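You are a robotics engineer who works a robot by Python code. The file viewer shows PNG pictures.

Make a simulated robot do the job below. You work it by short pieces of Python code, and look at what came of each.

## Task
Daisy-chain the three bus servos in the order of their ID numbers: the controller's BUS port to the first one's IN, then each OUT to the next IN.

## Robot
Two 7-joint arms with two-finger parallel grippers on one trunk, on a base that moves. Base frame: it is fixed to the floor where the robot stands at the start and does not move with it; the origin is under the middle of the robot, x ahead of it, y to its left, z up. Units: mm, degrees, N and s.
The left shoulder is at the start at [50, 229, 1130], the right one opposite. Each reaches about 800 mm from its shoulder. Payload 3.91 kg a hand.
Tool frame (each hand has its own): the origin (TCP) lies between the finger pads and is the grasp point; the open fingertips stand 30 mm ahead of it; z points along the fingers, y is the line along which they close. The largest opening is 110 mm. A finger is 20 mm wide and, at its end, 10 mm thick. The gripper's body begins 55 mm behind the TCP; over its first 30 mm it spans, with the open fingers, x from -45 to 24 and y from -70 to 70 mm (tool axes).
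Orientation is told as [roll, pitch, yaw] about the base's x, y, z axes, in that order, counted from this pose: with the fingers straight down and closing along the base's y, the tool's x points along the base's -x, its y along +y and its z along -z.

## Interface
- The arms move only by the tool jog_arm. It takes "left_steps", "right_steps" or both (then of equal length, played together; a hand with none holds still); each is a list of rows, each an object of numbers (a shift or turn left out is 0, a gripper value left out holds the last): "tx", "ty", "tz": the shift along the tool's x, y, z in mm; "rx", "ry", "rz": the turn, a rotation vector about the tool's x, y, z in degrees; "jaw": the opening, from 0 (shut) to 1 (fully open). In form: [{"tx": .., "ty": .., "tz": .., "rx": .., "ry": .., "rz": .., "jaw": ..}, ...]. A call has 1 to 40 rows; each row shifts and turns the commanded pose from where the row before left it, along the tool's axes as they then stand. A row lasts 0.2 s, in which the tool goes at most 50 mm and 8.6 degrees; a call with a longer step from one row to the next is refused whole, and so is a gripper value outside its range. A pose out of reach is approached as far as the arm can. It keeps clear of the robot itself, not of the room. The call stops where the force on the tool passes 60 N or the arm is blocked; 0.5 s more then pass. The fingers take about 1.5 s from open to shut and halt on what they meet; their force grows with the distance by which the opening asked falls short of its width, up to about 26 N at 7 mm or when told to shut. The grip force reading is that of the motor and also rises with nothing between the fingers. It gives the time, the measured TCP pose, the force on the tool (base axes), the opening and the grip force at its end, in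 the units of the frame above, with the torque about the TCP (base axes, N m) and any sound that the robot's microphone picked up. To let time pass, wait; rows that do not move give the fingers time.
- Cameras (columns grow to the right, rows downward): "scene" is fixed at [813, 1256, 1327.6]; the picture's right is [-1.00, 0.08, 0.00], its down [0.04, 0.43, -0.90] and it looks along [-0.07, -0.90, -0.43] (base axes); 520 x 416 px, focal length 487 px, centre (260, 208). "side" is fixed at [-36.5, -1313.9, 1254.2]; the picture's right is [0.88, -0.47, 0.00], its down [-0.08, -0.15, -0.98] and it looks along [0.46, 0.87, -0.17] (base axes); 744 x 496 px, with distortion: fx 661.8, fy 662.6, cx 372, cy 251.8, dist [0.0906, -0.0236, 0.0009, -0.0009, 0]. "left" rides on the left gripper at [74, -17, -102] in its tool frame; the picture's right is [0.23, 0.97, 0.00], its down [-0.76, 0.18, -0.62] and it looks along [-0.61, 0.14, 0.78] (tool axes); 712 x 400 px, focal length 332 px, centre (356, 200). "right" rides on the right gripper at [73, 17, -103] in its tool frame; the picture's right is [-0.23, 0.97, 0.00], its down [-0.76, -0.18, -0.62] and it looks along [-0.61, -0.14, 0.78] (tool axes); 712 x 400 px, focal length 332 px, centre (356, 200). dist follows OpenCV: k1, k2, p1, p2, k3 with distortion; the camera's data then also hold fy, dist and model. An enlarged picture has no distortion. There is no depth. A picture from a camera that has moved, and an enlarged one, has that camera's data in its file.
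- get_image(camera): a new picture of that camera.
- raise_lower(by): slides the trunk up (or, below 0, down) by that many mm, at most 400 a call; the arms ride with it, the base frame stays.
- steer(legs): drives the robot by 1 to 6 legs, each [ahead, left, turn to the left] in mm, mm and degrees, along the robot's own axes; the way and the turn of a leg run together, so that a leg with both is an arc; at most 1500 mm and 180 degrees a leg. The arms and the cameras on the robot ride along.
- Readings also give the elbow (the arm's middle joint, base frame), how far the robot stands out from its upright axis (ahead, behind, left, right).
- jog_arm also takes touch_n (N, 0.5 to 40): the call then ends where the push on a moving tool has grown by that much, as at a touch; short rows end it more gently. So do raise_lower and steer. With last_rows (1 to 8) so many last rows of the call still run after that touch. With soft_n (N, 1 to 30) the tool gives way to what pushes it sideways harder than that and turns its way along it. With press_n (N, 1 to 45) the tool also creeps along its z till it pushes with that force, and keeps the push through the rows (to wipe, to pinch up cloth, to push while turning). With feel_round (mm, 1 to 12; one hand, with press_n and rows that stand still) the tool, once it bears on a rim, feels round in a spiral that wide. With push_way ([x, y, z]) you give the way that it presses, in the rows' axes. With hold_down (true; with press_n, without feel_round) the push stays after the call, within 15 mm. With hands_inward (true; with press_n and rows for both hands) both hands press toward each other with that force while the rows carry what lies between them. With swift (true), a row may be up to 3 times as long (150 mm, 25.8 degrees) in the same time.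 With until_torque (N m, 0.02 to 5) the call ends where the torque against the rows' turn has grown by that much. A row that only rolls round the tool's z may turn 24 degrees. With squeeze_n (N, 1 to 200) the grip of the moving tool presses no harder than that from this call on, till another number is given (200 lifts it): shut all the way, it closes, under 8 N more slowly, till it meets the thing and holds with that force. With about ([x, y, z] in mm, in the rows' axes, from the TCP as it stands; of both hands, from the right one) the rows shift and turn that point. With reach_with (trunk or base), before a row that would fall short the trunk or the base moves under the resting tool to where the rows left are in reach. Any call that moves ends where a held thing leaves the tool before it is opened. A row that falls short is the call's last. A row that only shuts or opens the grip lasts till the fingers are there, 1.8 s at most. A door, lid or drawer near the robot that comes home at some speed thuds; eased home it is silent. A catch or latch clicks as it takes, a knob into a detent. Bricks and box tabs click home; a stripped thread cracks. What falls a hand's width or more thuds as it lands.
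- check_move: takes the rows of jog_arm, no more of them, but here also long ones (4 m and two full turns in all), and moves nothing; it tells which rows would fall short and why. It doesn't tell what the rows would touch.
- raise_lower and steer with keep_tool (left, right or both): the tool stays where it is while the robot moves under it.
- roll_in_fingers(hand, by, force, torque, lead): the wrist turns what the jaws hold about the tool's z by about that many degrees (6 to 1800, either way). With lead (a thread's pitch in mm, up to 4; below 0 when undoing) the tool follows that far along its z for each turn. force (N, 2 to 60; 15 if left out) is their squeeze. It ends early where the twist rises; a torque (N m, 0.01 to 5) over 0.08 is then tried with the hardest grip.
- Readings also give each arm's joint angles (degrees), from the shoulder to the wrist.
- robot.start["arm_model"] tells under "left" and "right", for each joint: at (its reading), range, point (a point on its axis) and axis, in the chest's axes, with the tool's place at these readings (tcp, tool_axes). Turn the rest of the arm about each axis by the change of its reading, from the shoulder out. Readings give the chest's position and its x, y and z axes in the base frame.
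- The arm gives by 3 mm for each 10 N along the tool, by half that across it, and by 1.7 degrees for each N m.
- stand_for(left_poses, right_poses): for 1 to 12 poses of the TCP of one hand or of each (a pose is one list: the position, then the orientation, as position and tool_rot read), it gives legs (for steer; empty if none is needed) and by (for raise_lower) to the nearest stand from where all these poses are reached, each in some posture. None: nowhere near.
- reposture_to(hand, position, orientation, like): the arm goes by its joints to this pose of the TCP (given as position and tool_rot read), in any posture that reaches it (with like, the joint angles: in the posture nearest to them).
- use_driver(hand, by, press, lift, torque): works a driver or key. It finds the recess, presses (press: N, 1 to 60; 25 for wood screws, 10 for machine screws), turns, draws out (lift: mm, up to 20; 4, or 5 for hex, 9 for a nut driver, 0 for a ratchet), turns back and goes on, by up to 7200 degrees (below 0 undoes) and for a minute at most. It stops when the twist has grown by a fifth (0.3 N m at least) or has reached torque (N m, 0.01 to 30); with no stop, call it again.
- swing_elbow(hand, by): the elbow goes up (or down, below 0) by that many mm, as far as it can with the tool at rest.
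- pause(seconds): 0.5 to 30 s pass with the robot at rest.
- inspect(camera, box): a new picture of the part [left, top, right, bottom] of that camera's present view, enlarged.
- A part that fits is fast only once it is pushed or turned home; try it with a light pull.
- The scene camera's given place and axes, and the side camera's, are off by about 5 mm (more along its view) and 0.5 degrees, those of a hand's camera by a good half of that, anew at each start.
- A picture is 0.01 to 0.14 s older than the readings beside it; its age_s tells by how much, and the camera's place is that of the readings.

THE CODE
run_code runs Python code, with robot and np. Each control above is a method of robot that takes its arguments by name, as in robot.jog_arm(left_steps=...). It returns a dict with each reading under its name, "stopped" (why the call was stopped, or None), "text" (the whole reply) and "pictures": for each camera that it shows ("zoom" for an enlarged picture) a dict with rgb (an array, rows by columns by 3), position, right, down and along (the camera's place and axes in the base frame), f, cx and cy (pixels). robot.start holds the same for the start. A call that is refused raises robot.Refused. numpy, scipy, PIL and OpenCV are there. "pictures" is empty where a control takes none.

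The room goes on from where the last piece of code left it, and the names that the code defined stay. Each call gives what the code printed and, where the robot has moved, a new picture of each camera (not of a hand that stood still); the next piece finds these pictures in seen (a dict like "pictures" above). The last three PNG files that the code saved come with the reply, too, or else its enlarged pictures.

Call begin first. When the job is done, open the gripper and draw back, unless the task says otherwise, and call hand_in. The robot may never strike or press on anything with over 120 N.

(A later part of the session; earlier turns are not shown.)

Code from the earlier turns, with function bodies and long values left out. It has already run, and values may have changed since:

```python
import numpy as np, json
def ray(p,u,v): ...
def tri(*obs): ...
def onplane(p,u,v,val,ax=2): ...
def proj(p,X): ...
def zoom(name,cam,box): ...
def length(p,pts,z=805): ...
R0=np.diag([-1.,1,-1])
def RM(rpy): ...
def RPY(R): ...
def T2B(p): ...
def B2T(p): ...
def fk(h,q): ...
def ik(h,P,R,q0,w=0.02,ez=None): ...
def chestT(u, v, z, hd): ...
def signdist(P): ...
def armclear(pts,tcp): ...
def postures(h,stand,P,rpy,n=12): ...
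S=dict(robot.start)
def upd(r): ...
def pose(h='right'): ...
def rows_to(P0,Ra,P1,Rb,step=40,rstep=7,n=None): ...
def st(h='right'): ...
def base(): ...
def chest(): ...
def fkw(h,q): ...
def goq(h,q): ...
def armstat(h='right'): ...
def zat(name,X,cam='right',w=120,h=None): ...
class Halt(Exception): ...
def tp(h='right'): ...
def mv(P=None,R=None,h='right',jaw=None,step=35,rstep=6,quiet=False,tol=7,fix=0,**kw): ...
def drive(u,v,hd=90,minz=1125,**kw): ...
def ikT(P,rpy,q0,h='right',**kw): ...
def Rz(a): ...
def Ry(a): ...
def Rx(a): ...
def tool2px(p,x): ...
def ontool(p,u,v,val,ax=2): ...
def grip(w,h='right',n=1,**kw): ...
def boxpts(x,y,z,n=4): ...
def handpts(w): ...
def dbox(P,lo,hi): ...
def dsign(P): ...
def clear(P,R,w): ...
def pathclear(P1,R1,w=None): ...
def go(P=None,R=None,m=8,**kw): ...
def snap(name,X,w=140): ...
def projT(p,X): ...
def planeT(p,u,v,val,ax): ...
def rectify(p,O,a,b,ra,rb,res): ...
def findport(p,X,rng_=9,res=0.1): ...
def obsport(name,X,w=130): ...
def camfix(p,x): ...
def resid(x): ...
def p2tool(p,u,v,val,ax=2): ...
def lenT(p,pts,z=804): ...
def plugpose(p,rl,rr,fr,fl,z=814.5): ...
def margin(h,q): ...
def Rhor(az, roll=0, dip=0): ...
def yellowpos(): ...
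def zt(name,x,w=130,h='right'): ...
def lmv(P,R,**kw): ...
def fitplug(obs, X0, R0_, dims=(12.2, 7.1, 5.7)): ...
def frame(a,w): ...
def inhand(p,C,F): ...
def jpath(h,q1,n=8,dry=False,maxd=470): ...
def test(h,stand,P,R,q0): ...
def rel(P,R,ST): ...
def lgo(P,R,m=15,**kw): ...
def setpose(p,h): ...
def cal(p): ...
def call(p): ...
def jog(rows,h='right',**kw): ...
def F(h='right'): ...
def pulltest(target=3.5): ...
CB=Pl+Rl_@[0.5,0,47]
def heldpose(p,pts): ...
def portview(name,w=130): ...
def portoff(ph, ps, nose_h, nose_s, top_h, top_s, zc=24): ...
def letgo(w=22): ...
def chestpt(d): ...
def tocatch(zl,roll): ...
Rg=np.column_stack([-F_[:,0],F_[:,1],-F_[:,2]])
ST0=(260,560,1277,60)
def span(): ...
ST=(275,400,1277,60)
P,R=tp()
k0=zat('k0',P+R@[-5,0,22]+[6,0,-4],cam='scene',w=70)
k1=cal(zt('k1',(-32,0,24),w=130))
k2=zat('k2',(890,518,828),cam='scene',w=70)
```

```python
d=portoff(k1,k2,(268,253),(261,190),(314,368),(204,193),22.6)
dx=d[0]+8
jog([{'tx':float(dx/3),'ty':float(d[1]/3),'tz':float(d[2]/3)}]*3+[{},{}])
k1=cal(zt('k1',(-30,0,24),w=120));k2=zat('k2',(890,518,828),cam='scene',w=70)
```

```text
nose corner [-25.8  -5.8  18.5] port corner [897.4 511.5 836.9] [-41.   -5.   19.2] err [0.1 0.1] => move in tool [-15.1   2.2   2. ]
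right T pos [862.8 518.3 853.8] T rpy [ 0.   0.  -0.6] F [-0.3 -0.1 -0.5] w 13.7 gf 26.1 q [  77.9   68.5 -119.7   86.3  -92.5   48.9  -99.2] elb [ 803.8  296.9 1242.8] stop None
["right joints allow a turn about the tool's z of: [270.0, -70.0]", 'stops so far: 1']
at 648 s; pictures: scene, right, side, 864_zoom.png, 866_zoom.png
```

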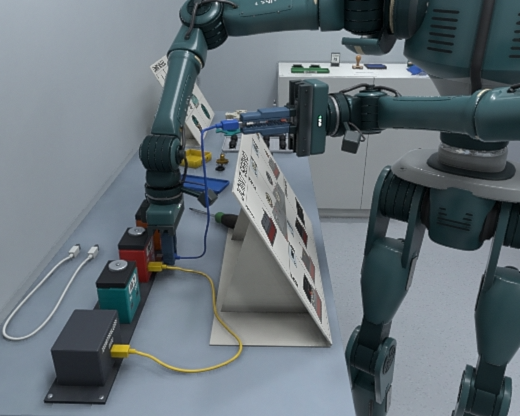

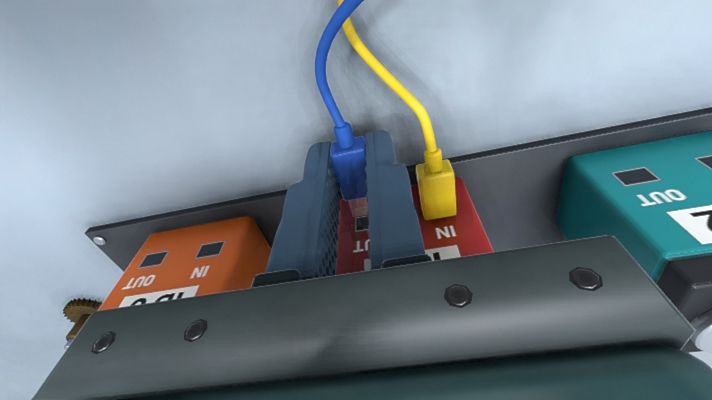

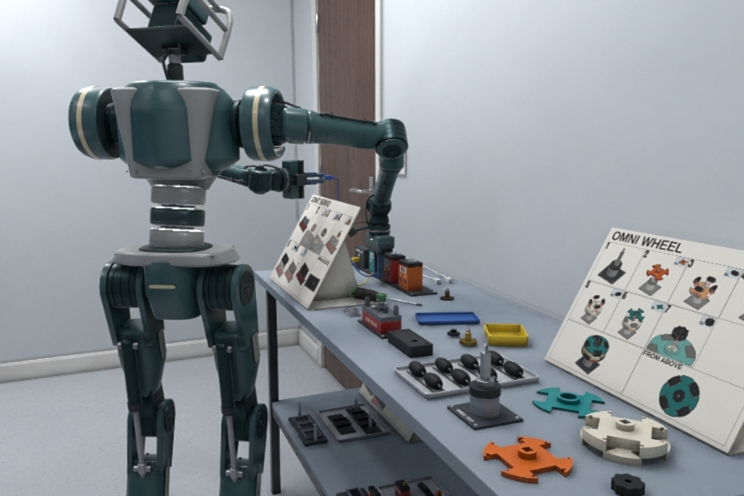

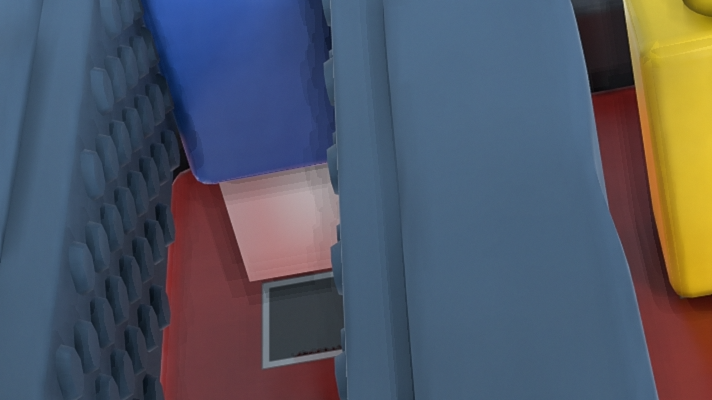

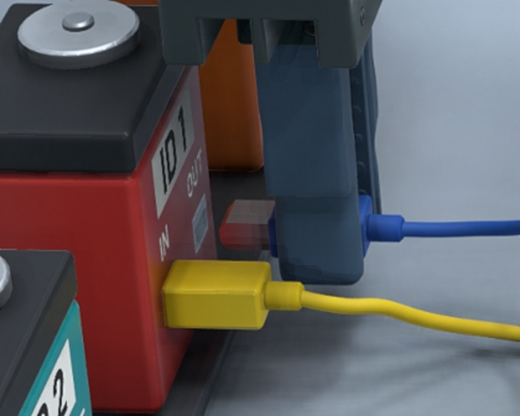

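```python
def insert(d):
    jog([{'tx':-2,'ty':float(np.clip(d[1],-1.5,1.5)),'tz':float(np.clip(d[2],-1.5,1.5))},{}])
    u0=tp()[0][0];gap=-d[0]-2
    r=jog([{'tx':-1.2}]*15,touch_n=8);adv=tp()[0][0]-u0;print('advanced',round(adv,1),'shoulder gap was',round(gap,1))
    if adv<gap+2.5: print('NOT IN');return False
    r=jog([{}]*14,press_n=20,push_way=[-1,0,0])
    if 'snap' in r['text']: pulltest();return True
    print('NO SNAP');return False
d=portoff(k1,k2,(249,281),(235,200),(262,368),(204,193),22.6)
ok=insert(d)
k1=cal(zt('k1',(-15,0,24),w=170));k2=zat('k2',(890,518,828),cam='scene',w=70)
```

```text
nose corner [-25.8  -5.8  18.5] port corner [898.2 510.8 837. ] [-34.2  -6.6  17.1] err [0. 0.] => move in tool [-8.3  0.5 -0.1]
right T pos [866.  518.2 853.8] T rpy [ 0.   0.  -0.6] F [ 0.5 -0.1  0.2] w 13.7 gf 26.3 q [  77.8   68.6 -119.6   85.7  -92.    48.9 -100.1] elb [ 803.8  296.9 1242.8] stop None
["right joints allow a turn about the tool's z of: [270.0, -70.0]", 'stops so far: 1']
right T pos [878.3 517.9 855.8] T rpy [ 0.   0.6 -0.4] F [-1.   1.1  0.4] w 13.7 gf 26.2 q [  77.2   68.  -118.5   82.4  -89.1   49.4 -104.1] elb [ 804.5  300.4 1238.2] stop stopped in row 15 (right hand): the force on the tool changed by as much as was asked; the commanded pose now lies on the row's line, as far along as the tool got
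["right joints allow a turn about the tool's z of: [270.0, -70.0]", 'stops so far: 1', "stopped in row 15 (right hand): the force on the tool changed by as much as was asked; the commanded pose now lies on the row's line, as far along as the tool got"]
advanced 12.3 shoulder gap was 6.3
right T pos [882.3 517.9 854.6] T rpy [-0.1  1.3 -0.6] F [-21.8   0.8   1.5] w 13.7 gf 25.5 q [  76.4   67.4 -117.7   79.9  -86.5   50.  -107. ] elb [ 802.3  304.8 1237.6] stop None
["right joints allow a turn about the tool's z of: [280.0, -60.0]", 'heard: snap', 'stops so far: 1']
start [-21.1   0.5   1.8] 882.4
3.0 [-15.    0.2   3.3] [882.1 517.9 854.3]
3.0 [-10.    0.7   3.2] [881.9 517.8 854.2]
3.0 [-3.5  1.4 -0.9] [881.8 517.8 854.1]
2.3 [ 1.8  2.1 -0.8] [881.6 515.7 853. ]
0.7 [ 1.7  2.4 -0.7] [881.6 515.7 853. ]
0.8 [3.4 2.5 1.4] [881.5 515.7 852.9]
0.6 [5.4 2.8 0.6] [881.4 515.7 852.9]
at 662 s; pictures: scene, right, side, 880_zoom.png, 882_zoom.png
```

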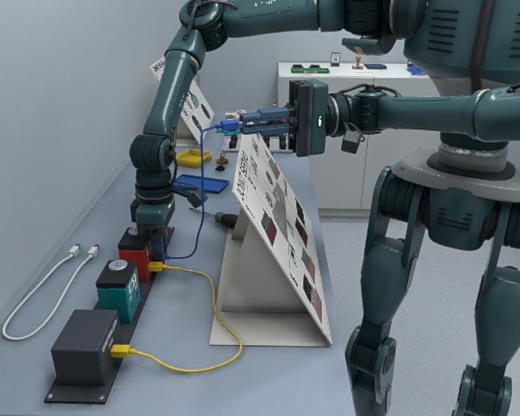

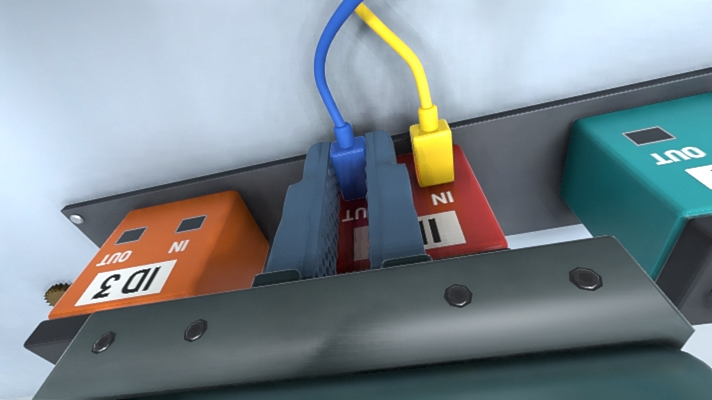

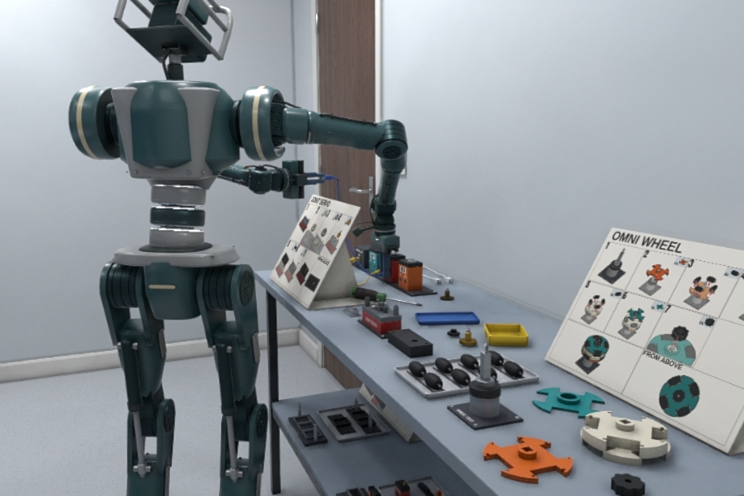

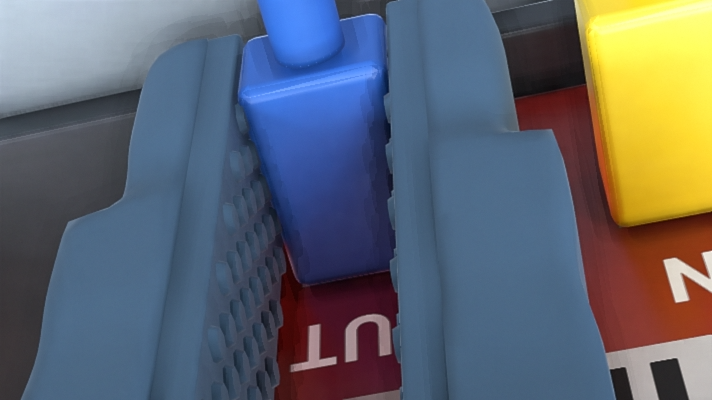

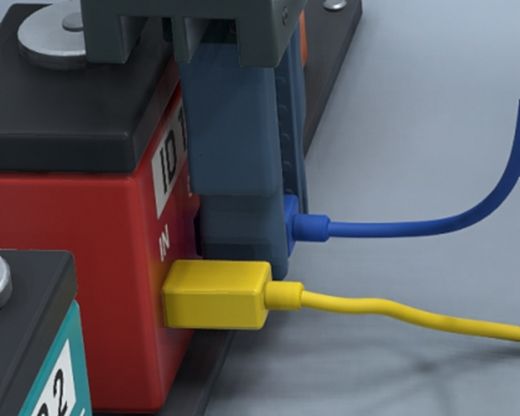

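```python
jog([{'tx':-1.2},{}]);letgo(22)
k1=cal(snap('k1',(885,535,832),w=170))
go((878,500,1020),(0,0,0),step=15)
go((860,510,1180),(0,0,-20),step=20)
print(F('left'))
def overB():
    global CB,Rg
    Pl,Rl_=tp('left');CB=Pl+Rl_@[0.5,0,47]
    Rg=RM((0,0,np.degrees(np.arctan2(-Rl_[1,2],-Rl_[0,2]))))
    go(CB+Rg@[70,40,-23.5-45],Rg,rstep=6,jaw=0.33)
    go(CB+Rg@[3.5,0,-23.5-32],Rg,step=15,fix=1)
    go(CB+Rg@[3.5,0,-23.5],Rg,step=6,touch_n=3)
    p=cal(snap('b2',CB,w=150));zat('k2',CB,cam='scene',w=70);return p
b2=overB()
```

```text
right T pos [881.4 515.7 852.9] T rpy [ 0.2 -0.4 -0.9] F [ 2.6  2.7 -0.5] w 13.7 gf 25.9 q [  76.8   68.1 -118.1   82.3  -90.5   49.1 -103. ] elb [ 806.6  301.7 1241.7] stop None
["right joints allow a turn about the tool's z of: [270.0, -60.0]", 'stops so far: 1']
right T pos [881.5 515.7 853. ] T rpy [ 0.1 -0.3 -0.7] F [-1.1  1.5 -1. ] w 13.7 gf 25.9 q [  76.7   68.  -118.    82.1  -90.1   49.2 -103.4] elb [ 806.6  301.7 1241.7] stop None
["right joints allow a turn about the tool's z of: [270.0, -60.0]", 'stops so far: 1']
right T pos [882.7 517.2 854.9] T rpy [ 0.1  0.2 -1. ] F [ 0.1 -1.2  0.9] w 22.0 gf 0.0 q [  76.5   68.1 -117.8   81.6  -89.1   49.4 -104.4] elb [ 806.6  301.7 1241.7] stop None
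right T pos [877.4 518.2 894.3] T rpy [ 0.1  0.1 -0.9] F [0.1 1.1 0.5] w 22.0 gf 0.1 q [  81.5   72.7 -116.1   88.2  -91.6   55.7 -102.3] elb [ 804.1  278.8 1254.4] stop None
   min clear fing-servos 5; arm axis to sign 144
right T pos [ 878.7  499.5 1022.2] T rpy [-0.2  0.1  0.1] F [-0.  -0.6 -0.3] w 22.0 gf 0.1 q [  93.6   84.7 -106.   100.2  -91.9   77.9 -104.2] elb [ 786.5  219.3 1277.2] stop None
   min clear fing-servos 10; arm axis to sign 204
right T pos [ 858.5  511.3 1178. ] T rpy [  0.4  -0.2 -19.9] F [ 0.6 -0.4  0.4] w 22.0 gf 0.1 q [106.2  83.5 -92.2 103.  -85.2 102.8 -79.7] elb [ 790.3  225.2 1299.7] stop None
   min clear cam-sign 60; arm axis to sign 236
[ 0.   0.9 -0.1]
right T pos [ 813.1  603.2 1195.6] T rpy [   0.5   -0.3 -160.6] F [ 0.6  0.3 -0.1] w 35.9 gf 0.0 q [106.4  66.5 -92.3  97.6 -81.6 102.3  72.8] elb [ 804.8  314.7 1320.4] stop None
   min clear fing-sign 114; arm axis to sign 241
right T pos [ 736.6  621.6 1181.7] T rpy [   0.     0.  -160.4] F [-0.3 -0.6 -0.3] w 35.9 gf 0.0 q [104.6  62.8 -91.9 109.  -80.   98.4  87.5] elb [ 807.6  330.6 1323.6] stop None
   min clear fing-sign 83; arm axis to sign 244
right T pos [ 736.3  618.  1149.8] T rpy [   0.     0.  -160.4] F [-0.2 -0.2  1.1] w 35.9 gf 0.2 q [101.1  64.  -93.3 111.1 -83.1  94.6  88. ] elb [ 804.1  326.1 1317.6] stop None
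   min clear fing-sign 51; arm axis to sign 237
at 678 s; pictures: scene, right, side, 890_zoom.png, 903_zoom.png, 905_zoom.png
```

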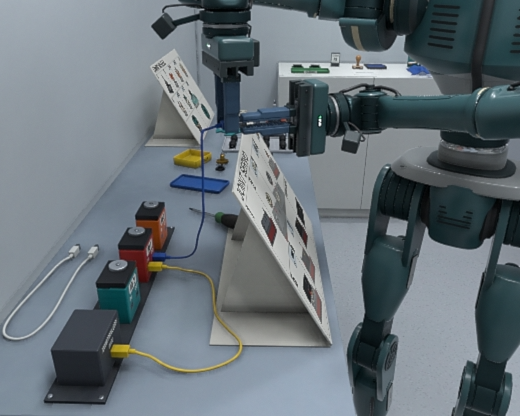

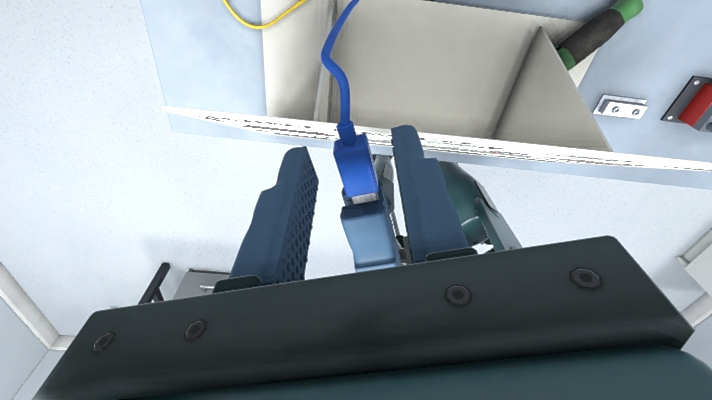

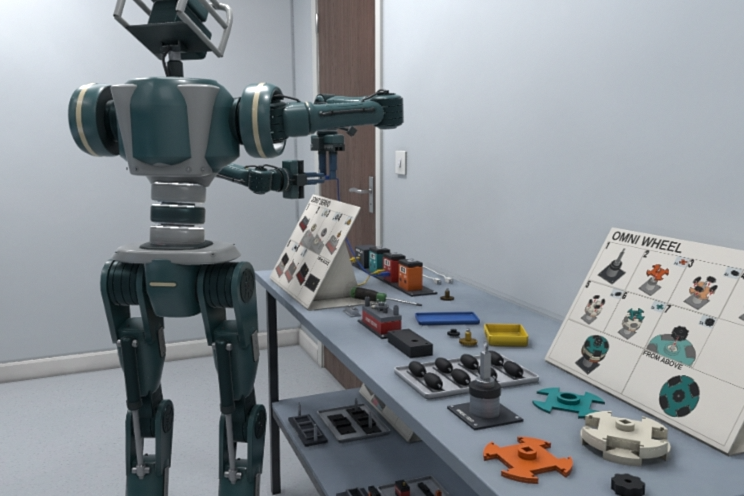

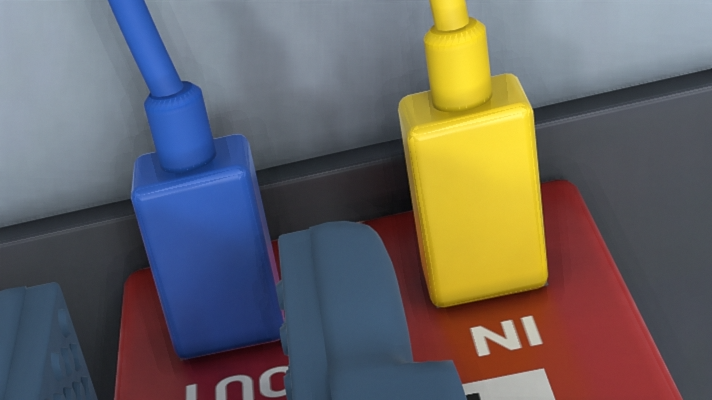

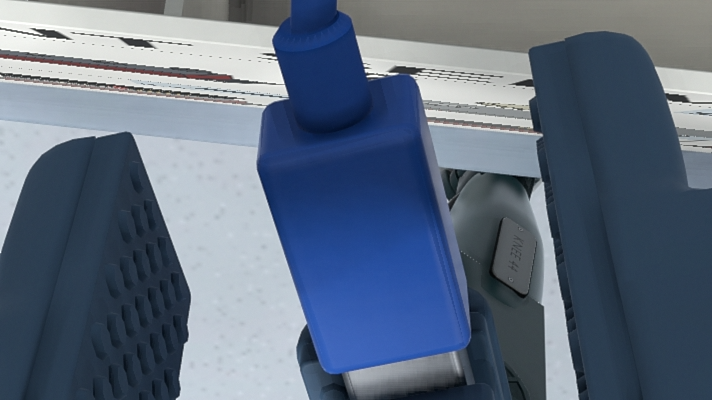

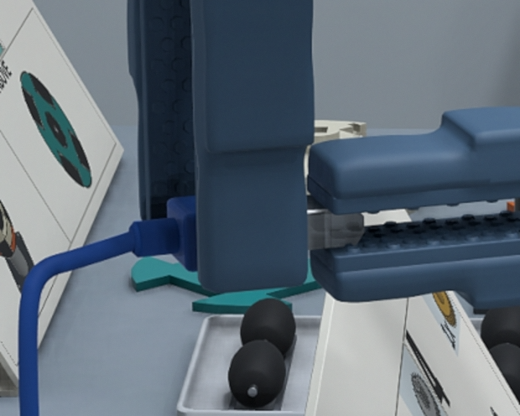

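```python
def takeB(pts):
    c,f=heldpose(b2,pts)
    jog([{'ty':float(c[1]),'tx':float(np.clip(c[0]+2.7,-2,2))},{}])
    grip(20);grip(0,n=3);st('left')
    if not 13<S['right_gripper_width']<15: raise Halt('grip')
    grip(26,h='left')
    Pl,Rl_=tp('left');lgo(Pl-Rl_[:,2]*50,Rl_,step=10)
    lgo(*rel((452,900,1150),Rhor(35,70),(260,560,1277,60)))
takeB([(264,104),(258,170),(421,143),(415,76),(324,373),(469,345)])
go((820,600,1140),(0,0,-90),step=12,rstep=5)
go((860,640,1110),(0,0,0),step=12,rstep=5)
P,R=tp();k0=zat('k0',P+R@[-5,0,22]+[6,0,-4],cam='scene',w=70)
print([projT(k0,P+R@np.array(x,float))[0] for x in [(-10,17,30),(10,17,30),(-30,6,24),(-15,6,24)]])
```

```text
rms px 2.0 centre [ 735.3  616.1 1126.7] off []
in hand [-1.6  1.4 23.7] axis [-0.997, -0.006, 0.076] pitch 4.3
right T pos [ 738.2  618.7 1149.9] T rpy [   0.     0.  -160.4] F [ 0.1 -0.2  0.2] w 35.9 gf 0.1 q [101.   64.1 -93.3 110.8 -83.1  94.6  87.6] elb [ 804.1  326.1 1317.6] stop None
["right joints allow a turn about the tool's z of: [80.0, -260.0]", 'stops so far: 1']
right T pos [ 738.2  618.7 1149.9] T rpy [   0.1    0.1 -159.9] F [-0.   0.2  0.7] w 20.1 gf 0.1 q [101.   64.1 -93.2 110.8 -83.1  94.6  87.1] elb [ 804.1  326.1 1317.6] stop None
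right T pos [ 738.4  618.5 1149.8] T rpy [   0.2    0.1 -159.9] F [-0.8 -1.2  1. ] w 13.6 gf 26.3 q [101.   64.1 -93.2 110.8 -83.1  94.7  87.1] elb [ 804.1  326.1 1317.6] stop None
left T pos [ 688.8  602.7 1126.4] T rpy [ 89.5   0.  -70.1] F [-0.7  1.5 -0.2] w 7.0 gf 25.9 q [  72.7  -13.  -107.5   95.3  -21.5  -72.7   11.7] elb [ 317.4  757.9 1189.3] stop None
left T pos [ 688.8  602.5 1126.4] T rpy [ 89.5   0.  -70.1] F [-0.1  0.8 -0.1] w 25.4 gf 0.1 q [  72.7  -13.1 -107.5   95.3  -21.5  -72.7   11.7] elb [ 316.4  758.4 1189.6] stop None
left T pos [ 641.2  584.7 1124.5] T rpy [ 89.5   0.  -70.1] F [-0.1 -0.4  0. ] w 25.4 gf 0.1 q [  72.1   -9.9 -108.3  106.9  -22.4  -80.9    8.6] elb [ 303.6  769.  1178.5] stop None
   left clear 36 arm 258
left T pos [ 466.6  740.1 1150.5] T rpy [ 90.1 -20.2 -55.2] F [-0.7  0.4  0.1] w 25.4 gf 0.0 q [  72.1   29.8 -106.5  137.7  -29.7  -86.    24.9] elb [ 112.3  853.4 1184.4] stop None
   left clear 65 arm 402
right T pos [ 817.2  600.  1138.7] T rpy [  0.1  -0.1 -90.5] F [0.4 0.  0.2] w 13.6 gf 26.4 q [ 96.7  69.  -89.8 100.1 -86.5  96.1   2. ] elb [ 806.6  302.2 1297.3] stop None
   min clear fing-sign 50; arm axis to sign 225
right T pos [ 861.3  638.1 1110.3] T rpy [0.  0.3 0.2] F [-0.6 -0.1  0.2] w 13.7 gf 26.0 q [ 91.3  61.4 -88.7  84.5 -89.3  92.6 -96.8] elb [ 808.9  342.6 1288.4] stop None
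   min clear fing-sign 83; arm axis to sign 219
[array([248.4, 256.3]), array([347.9, 256.6]), array([160. , 209.5]), array([233.7, 209.6])]
at 693 s; pictures: scene, right, left, side, 920_zoom.png
```

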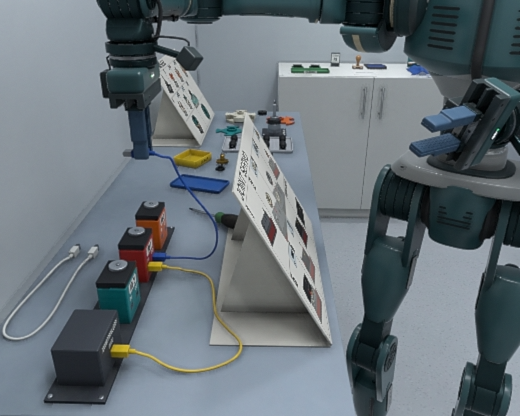

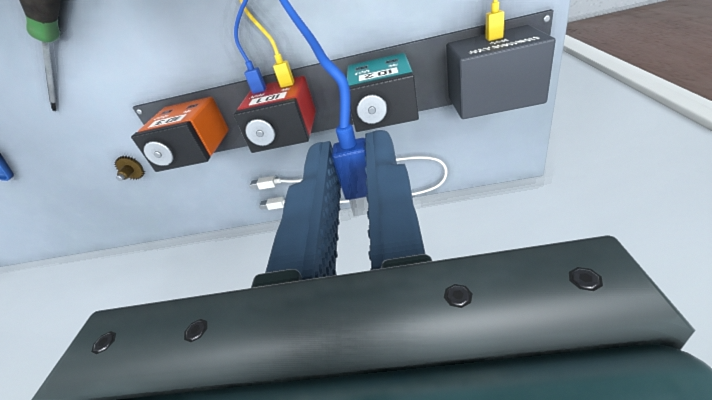

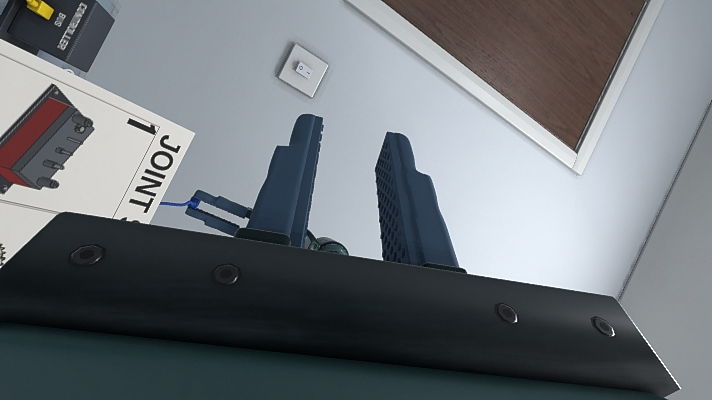

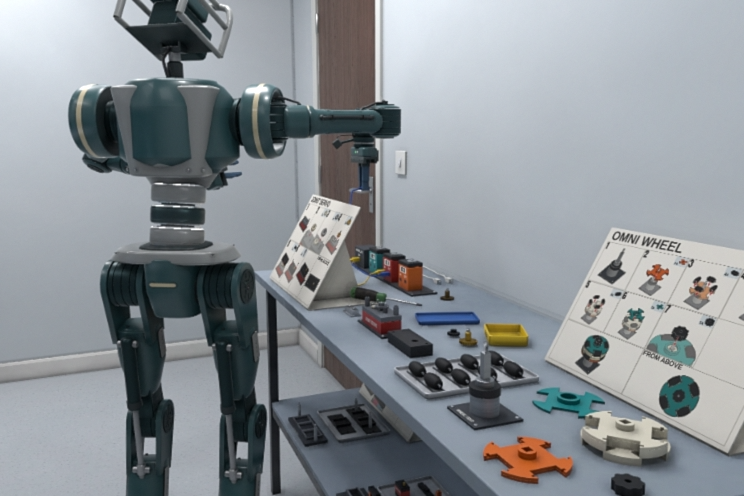

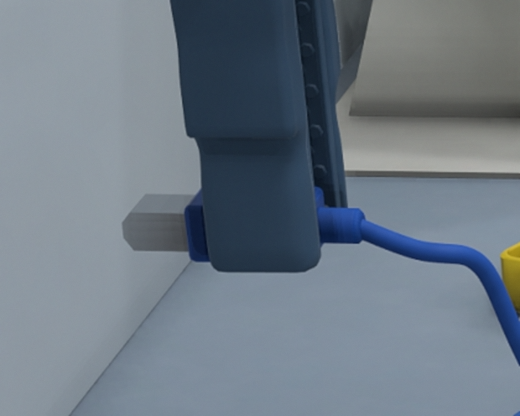

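```python
go((860,670,980),(0,0,-0.7),step=12)
go((856,671,895),(0,0,-0.7),step=10)
go((857,671,857.5),(0,0,-0.7),step=5,m=3,touch_n=3)
k1=cal(zt('k1',(-32,0,25),w=130));k2=zat('k2',(890,671,828),cam='scene',w=70)
```

```text
right T pos [862.  672.5 980.9] T rpy [ 0.3  0.  -0.2] F [-0.2  0.6 -0.5] w 13.7 gf 25.9 q [ 79.   53.4 -92.   74.9 -93.6  77.6 -97.4] elb [ 801.1  383.9 1235.9] stop None
   min clear cam-sign 27; arm axis to sign 166
right T pos [853.9 670.5 895.4] T rpy [-0.2 -0.1 -0.8] F [-0.4  0.2  0.9] w 13.6 gf 25.4 q [ 70.3  48.9 -93.5  68.2 -95.7  68.4 -97.9] elb [ 790.3  399.9 1197.2] stop None
   min clear cam-sign 26; arm axis to sign 118
right T pos [857.2 670.4 857.5] T rpy [ 0.2 -0.  -0.9] F [-0.8  0.4 -0.5] w 13.6 gf 26.0 q [  66.2   45.7  -93.5   61.9  -95.5   63.9 -100.7] elb [ 784.7  411.8 1181.3] stop None
   min clear body-servos 16; arm axis to sign 101
at 700 s; pictures: scene, right, side, 929_zoom.png, 931_zoom.png
```

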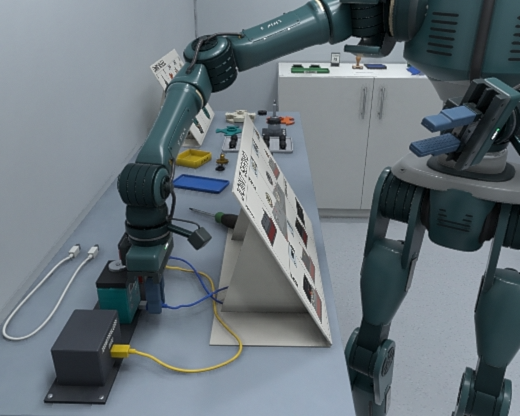

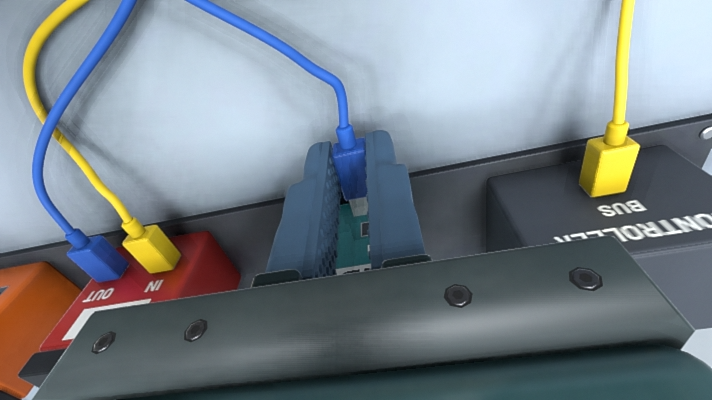

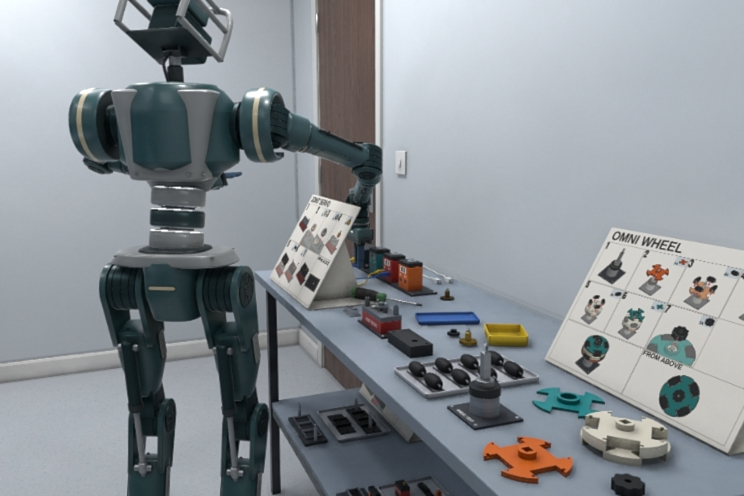

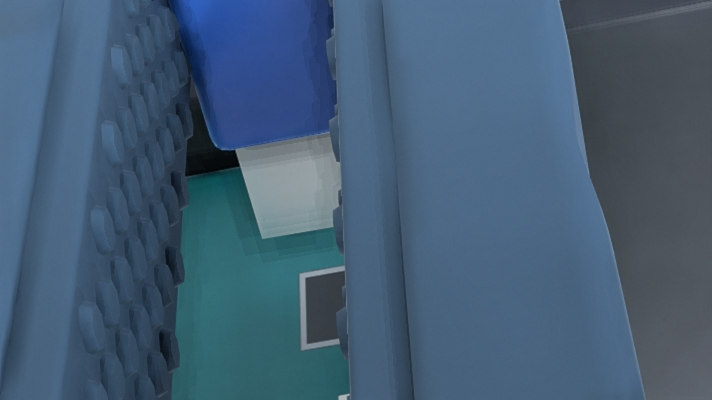

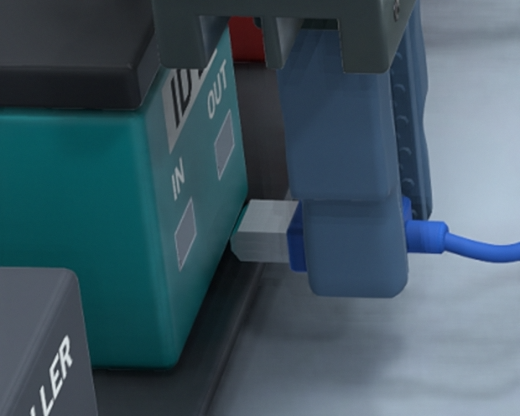

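```python
d=portoff(k1,k2,(261,238),(250,200),(301,351),(191,198),25.4)
dx=d[0]+8
jog([{'tx':float(dx/3),'ty':float(d[1]/3),'tz':float(d[2]/3)}]*3+[{},{}])
k1=cal(zt('k1',(-30,0,25),w=120));k2=zat('k2',(890,671,828),cam='scene',w=70)
```

```text
nose corner [-27.8  -5.9  21.3] port corner [897.6 665.2 836.4] [-41.2  -5.2  20.5] err [0.2 0.2] => move in tool [-13.4   2.1   0.4]
right T pos [862.4 673.4 856.8] T rpy [ 0.2 -0.  -0.9] F [-0.4  0.1  0.6] w 13.6 gf 26.1 q [  66.2   44.8  -93.2   59.7  -94.9   64.1 -102.3] elb [ 783.   415.2 1181.4] stop None
["right joints allow a turn about the tool's z of: [270.0, -70.0]", 'stops so far: 1']
at 701 s; pictures: scene, right, side, 935_zoom.png, 937_zoom.png
```

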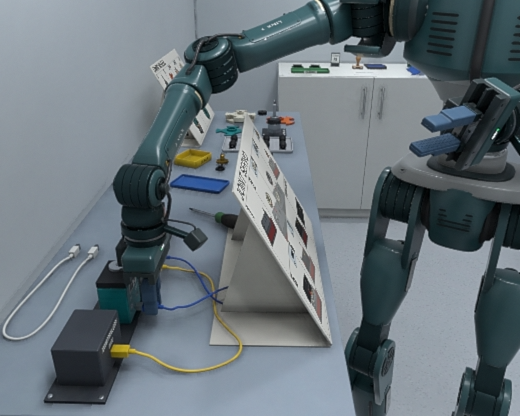

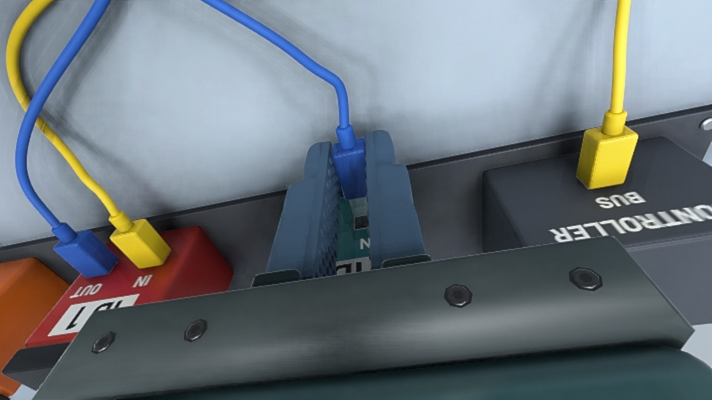

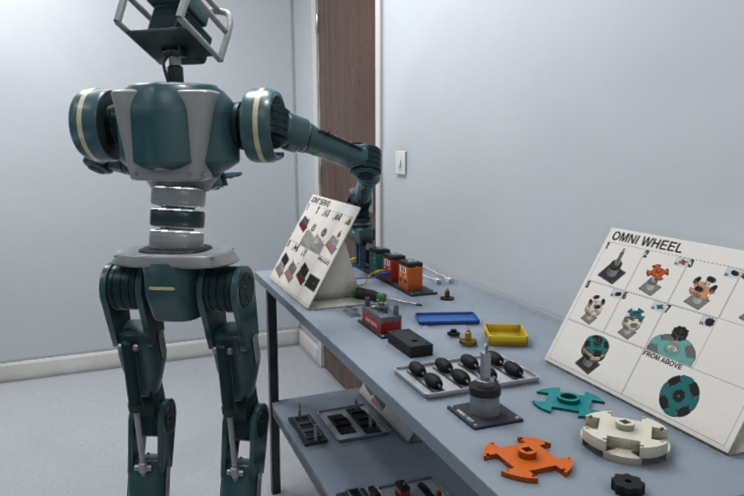

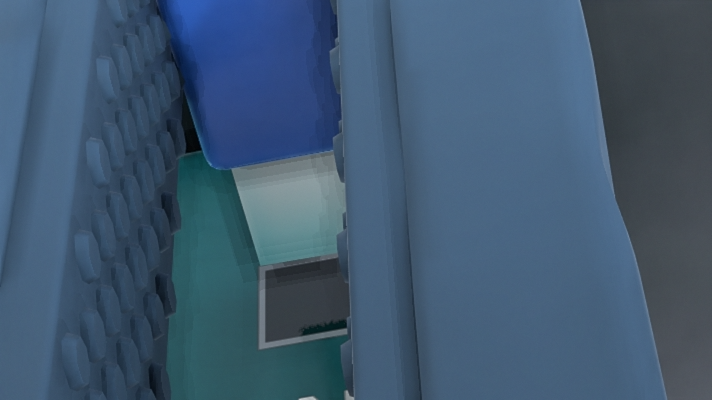

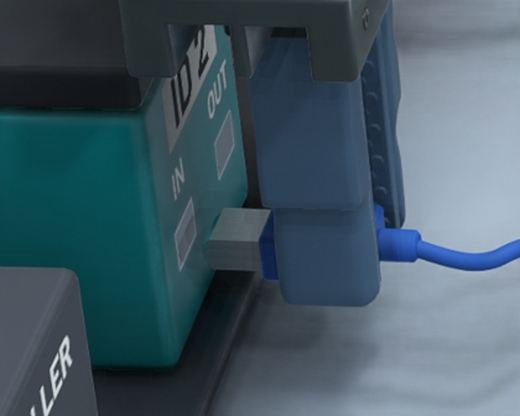

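```python
d=portoff(k1,k2,(260,265),(222,208),(259,349),(191,198),25.4)
ok=insert(d)
k1=cal(zt('k1',(-15,0,24),w=170));k2=zat('k2',(890,671,828),cam='scene',w=70)
```

```text
nose corner [-27.9  -5.9  21.3] port corner [897.5 665.5 836.3] [-35.5  -7.7  19.9] err [0.2 0.2] => move in tool [-7.6 -0.4 -0.1]
right T pos [863.4 672.5 856.6] T rpy [ 0.2 -0.  -0.9] F [-0.4  0.8  0.5] w 13.6 gf 25.8 q [  66.2   44.7  -93.2   59.2  -94.8   64.1 -102.7] elb [ 780.5  415.3 1178.9] stop None
["right joints allow a turn about the tool's z of: [270.0, -70.0]", 'stops so far: 1']
right T pos [875.6 672.1 857.8] T rpy [ 0.   0.8 -0.8] F [-0.2  0.3  0. ] w 13.6 gf 25.8 q [  66.    43.7  -92.2   54.9  -93.    64.9 -106.7] elb [ 778.   421.7 1176.6] stop stopped in row 14 (right hand): the force on the tool changed by as much as was asked; the commanded pose now lies on the row's line, as far along as the tool got
["right joints allow a turn about the tool's z of: [280.0, -60.0]", 'stops so far: 1', "stopped in row 14 (right hand): the force on the tool changed by as much as was asked; the commanded pose now lies on the row's line, as far along as the tool got"]
advanced 12.2 shoulder gap was 5.6
right T pos [882.7 672.4 858.1] T rpy [-0.3  1.4 -0.8] F [-19.2  -5.3   3.6] w 13.6 gf 26.0 q [  65.8   42.3  -91.5   50.9  -91.3   65.8 -110. ] elb [ 774.8  426.  1175.7] stop None
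["right joints allow a turn about the tool's z of: [280.0, -60.0]", 'heard: snap', 'stops so far: 1']
start [-20.   -4.7   4.4] 882.7
3.0 [-14.9  -3.1   2. ] [882.7 672.2 858.1]
3.0 [-9.4 -1.9  0.2] [882.5 672.3 857.9]
3.0 [-4.3 -1.1  1.6] [882.2 672.4 857.7]
2.6 [0.3 0.  0.5] [879.8 672.8 857.2]
1.2 [ 2.7 -0.8  0. ] [879.6 672.9 857.1]
0.6 [3.1 0.3 0. ] [879.6 672.9 857.1]
0.6 [5.  1.3 0. ] [879.5 672.8 857.1]
at 715 s; pictures: scene, right, side, 951_zoom.png, 953_zoom.png
```

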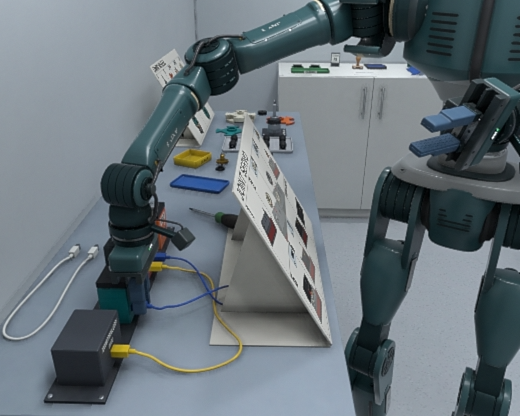

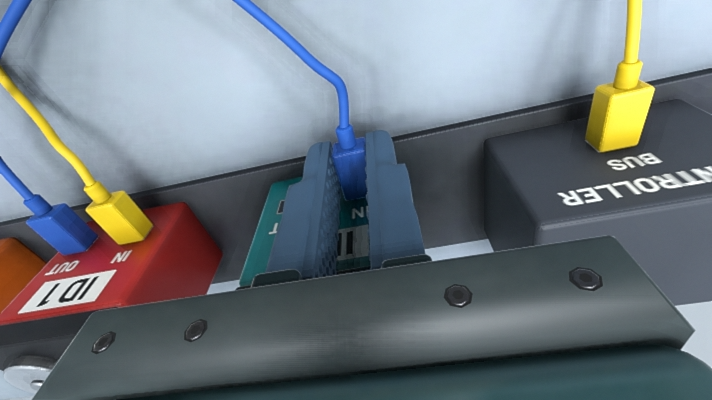

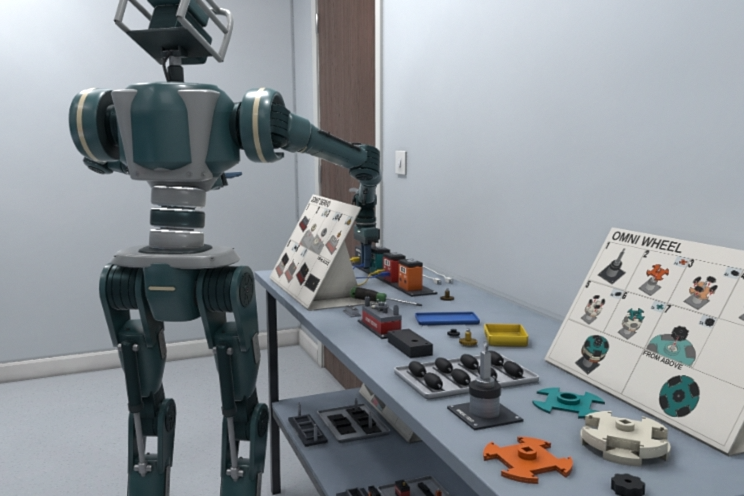

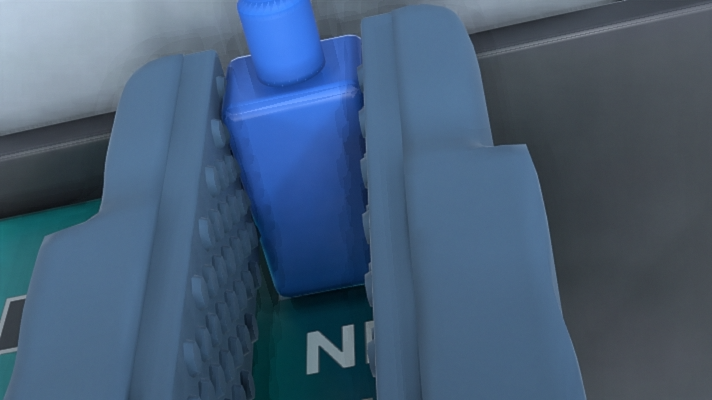

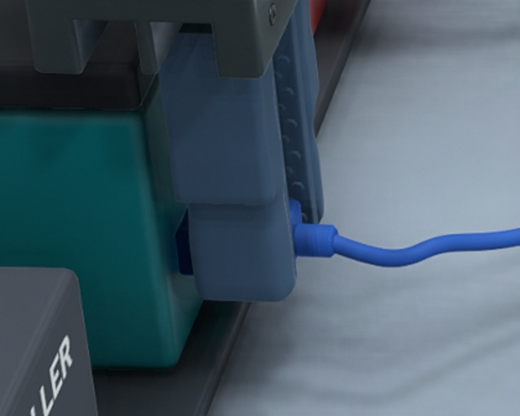

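```python
jog([{'tx':-1.2},{}]);letgo(22)
k1=cal(snap('k1',(885,665,832),w=170));k2=zat('k2',(885,671,828),cam='scene',w=70)
go((872,640,1020),(0,0,0),step=15)
go((870,600,1150),(0,0,-40),step=20)
drive(274,510,60)
test('right',(274,510,1277,60),(1038,472,832),(0,0,-88),[55,66,-80,45,-85,60,-50]);
```

```text
right T pos [879.5 672.8 857.1] T rpy [ 0.   0.  -1.2] F [ 4.1  1.1 -0.1] w 13.6 gf 26.0 q [  66.    43.5  -92.2   54.2  -93.5   64.7 -106.7] elb [ 778.4  419.6 1177.6] stop None
["right joints allow a turn about the tool's z of: [280.0, -60.0]", 'stops so far: 1']
right T pos [879.5 672.8 857.2] T rpy [-0.   0.2 -1.3] F [ 3.1 -0.2  0.1] w 13.6 gf 26.1 q [  66.    43.5  -92.1   54.   -93.3   64.8 -106.9] elb [ 778.8  423.3 1173.8] stop None
["right joints allow a turn about the tool's z of: [280.0, -60.0]", 'stops so far: 1']
right T pos [880.  672.4 855.8] T rpy [-0.   0.2 -1.3] F [ 0.6 -0.  -0.8] w 21.8 gf 0.1 q [  66.    43.4  -92.1   54.   -93.3   64.8 -106.9] elb [ 778.8  421.6 1175.7] stop None
right T pos [876.1 671.3 899.4] T rpy [-0.   0.1 -1.3] F [0.  0.6 0.5] w 21.8 gf 0.1 q [  70.    47.7  -91.8   62.3  -94.3   69.  -103. ] elb [ 787.4  402.7 1198.3] stop None
   min clear fing-servos 7; arm axis to sign 129
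right T pos [ 873.1  638.9 1017.4] T rpy [ 0.2 -0.1  0.2] F [ 0.1  0.3 -0.2] w 21.8 gf 0.0 q [ 80.6  60.4 -88.3  81.1 -93.7  82.6 -99.1] elb [ 805.2  348.9 1247. ] stop None
   min clear fing-servos 11; arm axis to sign 186
right T pos [ 869.1  602.7 1151.1] T rpy [ -0.1  -0.2 -40. ] F [ 0.1  0.5 -0.1] w 21.8 gf 0.1 q [ 92.4  66.9 -81.8  88.2 -89.5 100.6 -58.3] elb [ 807.8  312.9 1288. ] stop None
   min clear cam-sign 53; arm axis to sign 216
base T [269.1 510.2] hd 60.4 chest [ 270.9  507.6 1278.3] travel [-498.0, 5.0] out [530.0, 295.0, 429.0, 566.0]
right T pos [ 866.2  708.5 1151.7] T rpy [ -0.1  -0.2 -40. ] F [ 0.3 -0.3  0.4] w 21.8 gf 0.0 q [ 92.4  66.9 -81.8  88.2 -89.5 100.7 -58.4] elb [ 803.6  418.5 1285.9] stop None
right (1038, 472, 832) q [ 44.   63.8 -75.9  30.8 -74.5  59.6 -71.8] err 0.0 elbow [ 786.1  399.9 1169.5] sign 115
at 724 s; pictures: scene, right, left, side, 961_zoom.png, 963_zoom.png
```

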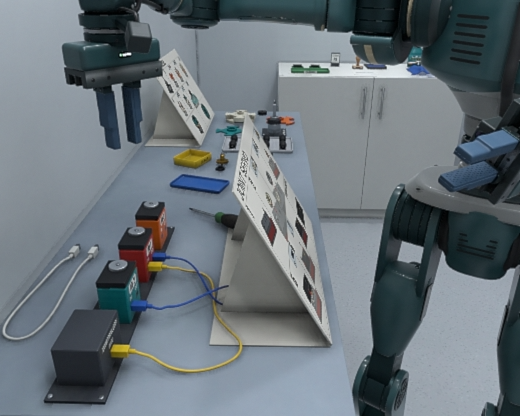

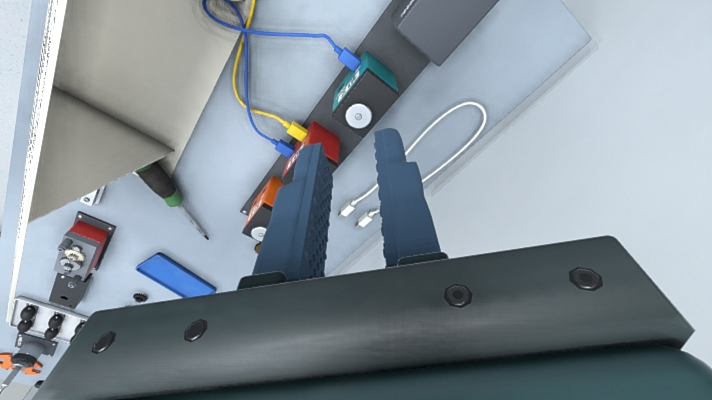

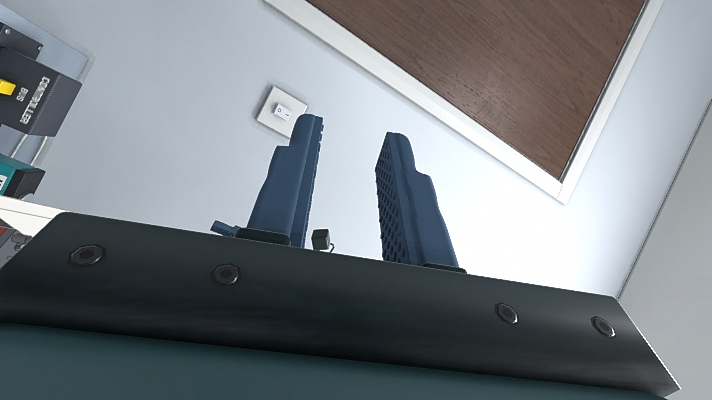

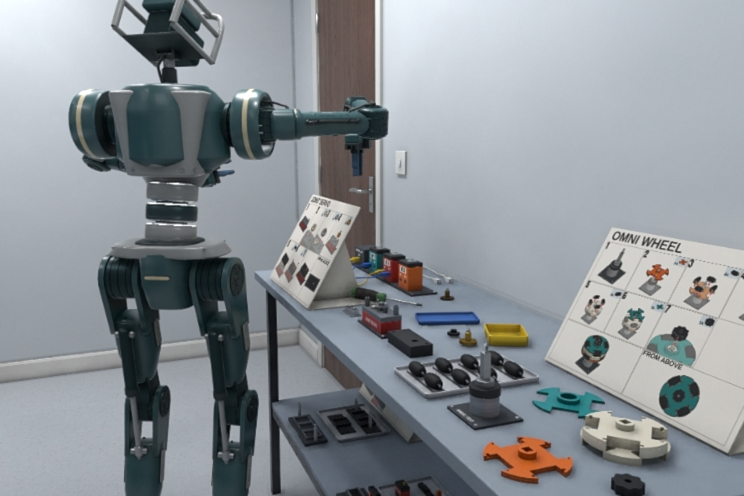

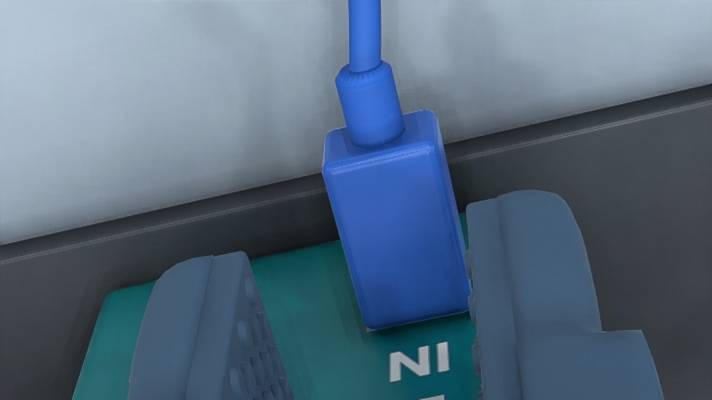

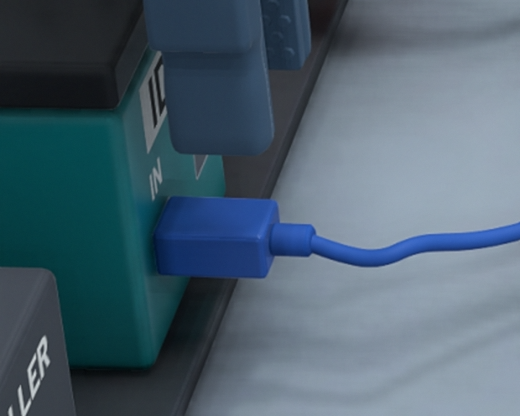

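```python
go((980,560,1080),(0,0,-90),jaw=0.25,step=20)
go((1030,510,960),(0,0,-90),step=15)
r=upd(robot.swing_elbow(hand='right',by=30));st()
go((1036,500,885),(0,0,-90),step=12)
p=cal(snap('a1',(1045,468,808),w=170))
```

```text
right T pos [ 981.8  560.7 1080.4] T rpy [ -0.4  -0.1 -90.3] F [-0.4  0.2 -0.4] w 27.6 gf 0.0 q [ 82.5  83.6 -82.8  76.4 -90.5  89.7 -36.8] elb [ 784.3  331.8 1272.2] stop None
   min clear body-wall 83; arm axis to sign 206
right T pos [1029.7  509.5  959.5] T rpy [  0.3  -0.1 -89.6] F [ 1.1  0.1 -0.1] w 27.6 gf 0.0 q [ 67.3  78.5 -88.3  56.9 -82.5  70.4 -53. ] elb [ 793.6  353.8 1246. ] stop None
   min clear body-wall 33; arm axis to sign 185
right T pos [1029.9  509.5  959.7] T rpy [  0.4   0.  -89.7] F [-0.1  0.6  0.4] w 27.6 gf 0.0 q [  94.1   76.  -127.6   56.4  -69.1   62.9  -55. ] elb [ 797.4  367.9 1276.9] stop None
right T pos [1036.5  500.1  884.7] T rpy [  0.3  -0.1 -89.7] F [0.8 0.3 0.8] w 27.6 gf 0.0 q [  76.    68.3 -123.9   43.3  -55.7   55.5  -64.2] elb [ 800.7  405.  1231.4] stop None
   min clear body-wall 27; arm axis to sign 174
at 732 s; pictures: scene, right, side, 978_zoom.png
```

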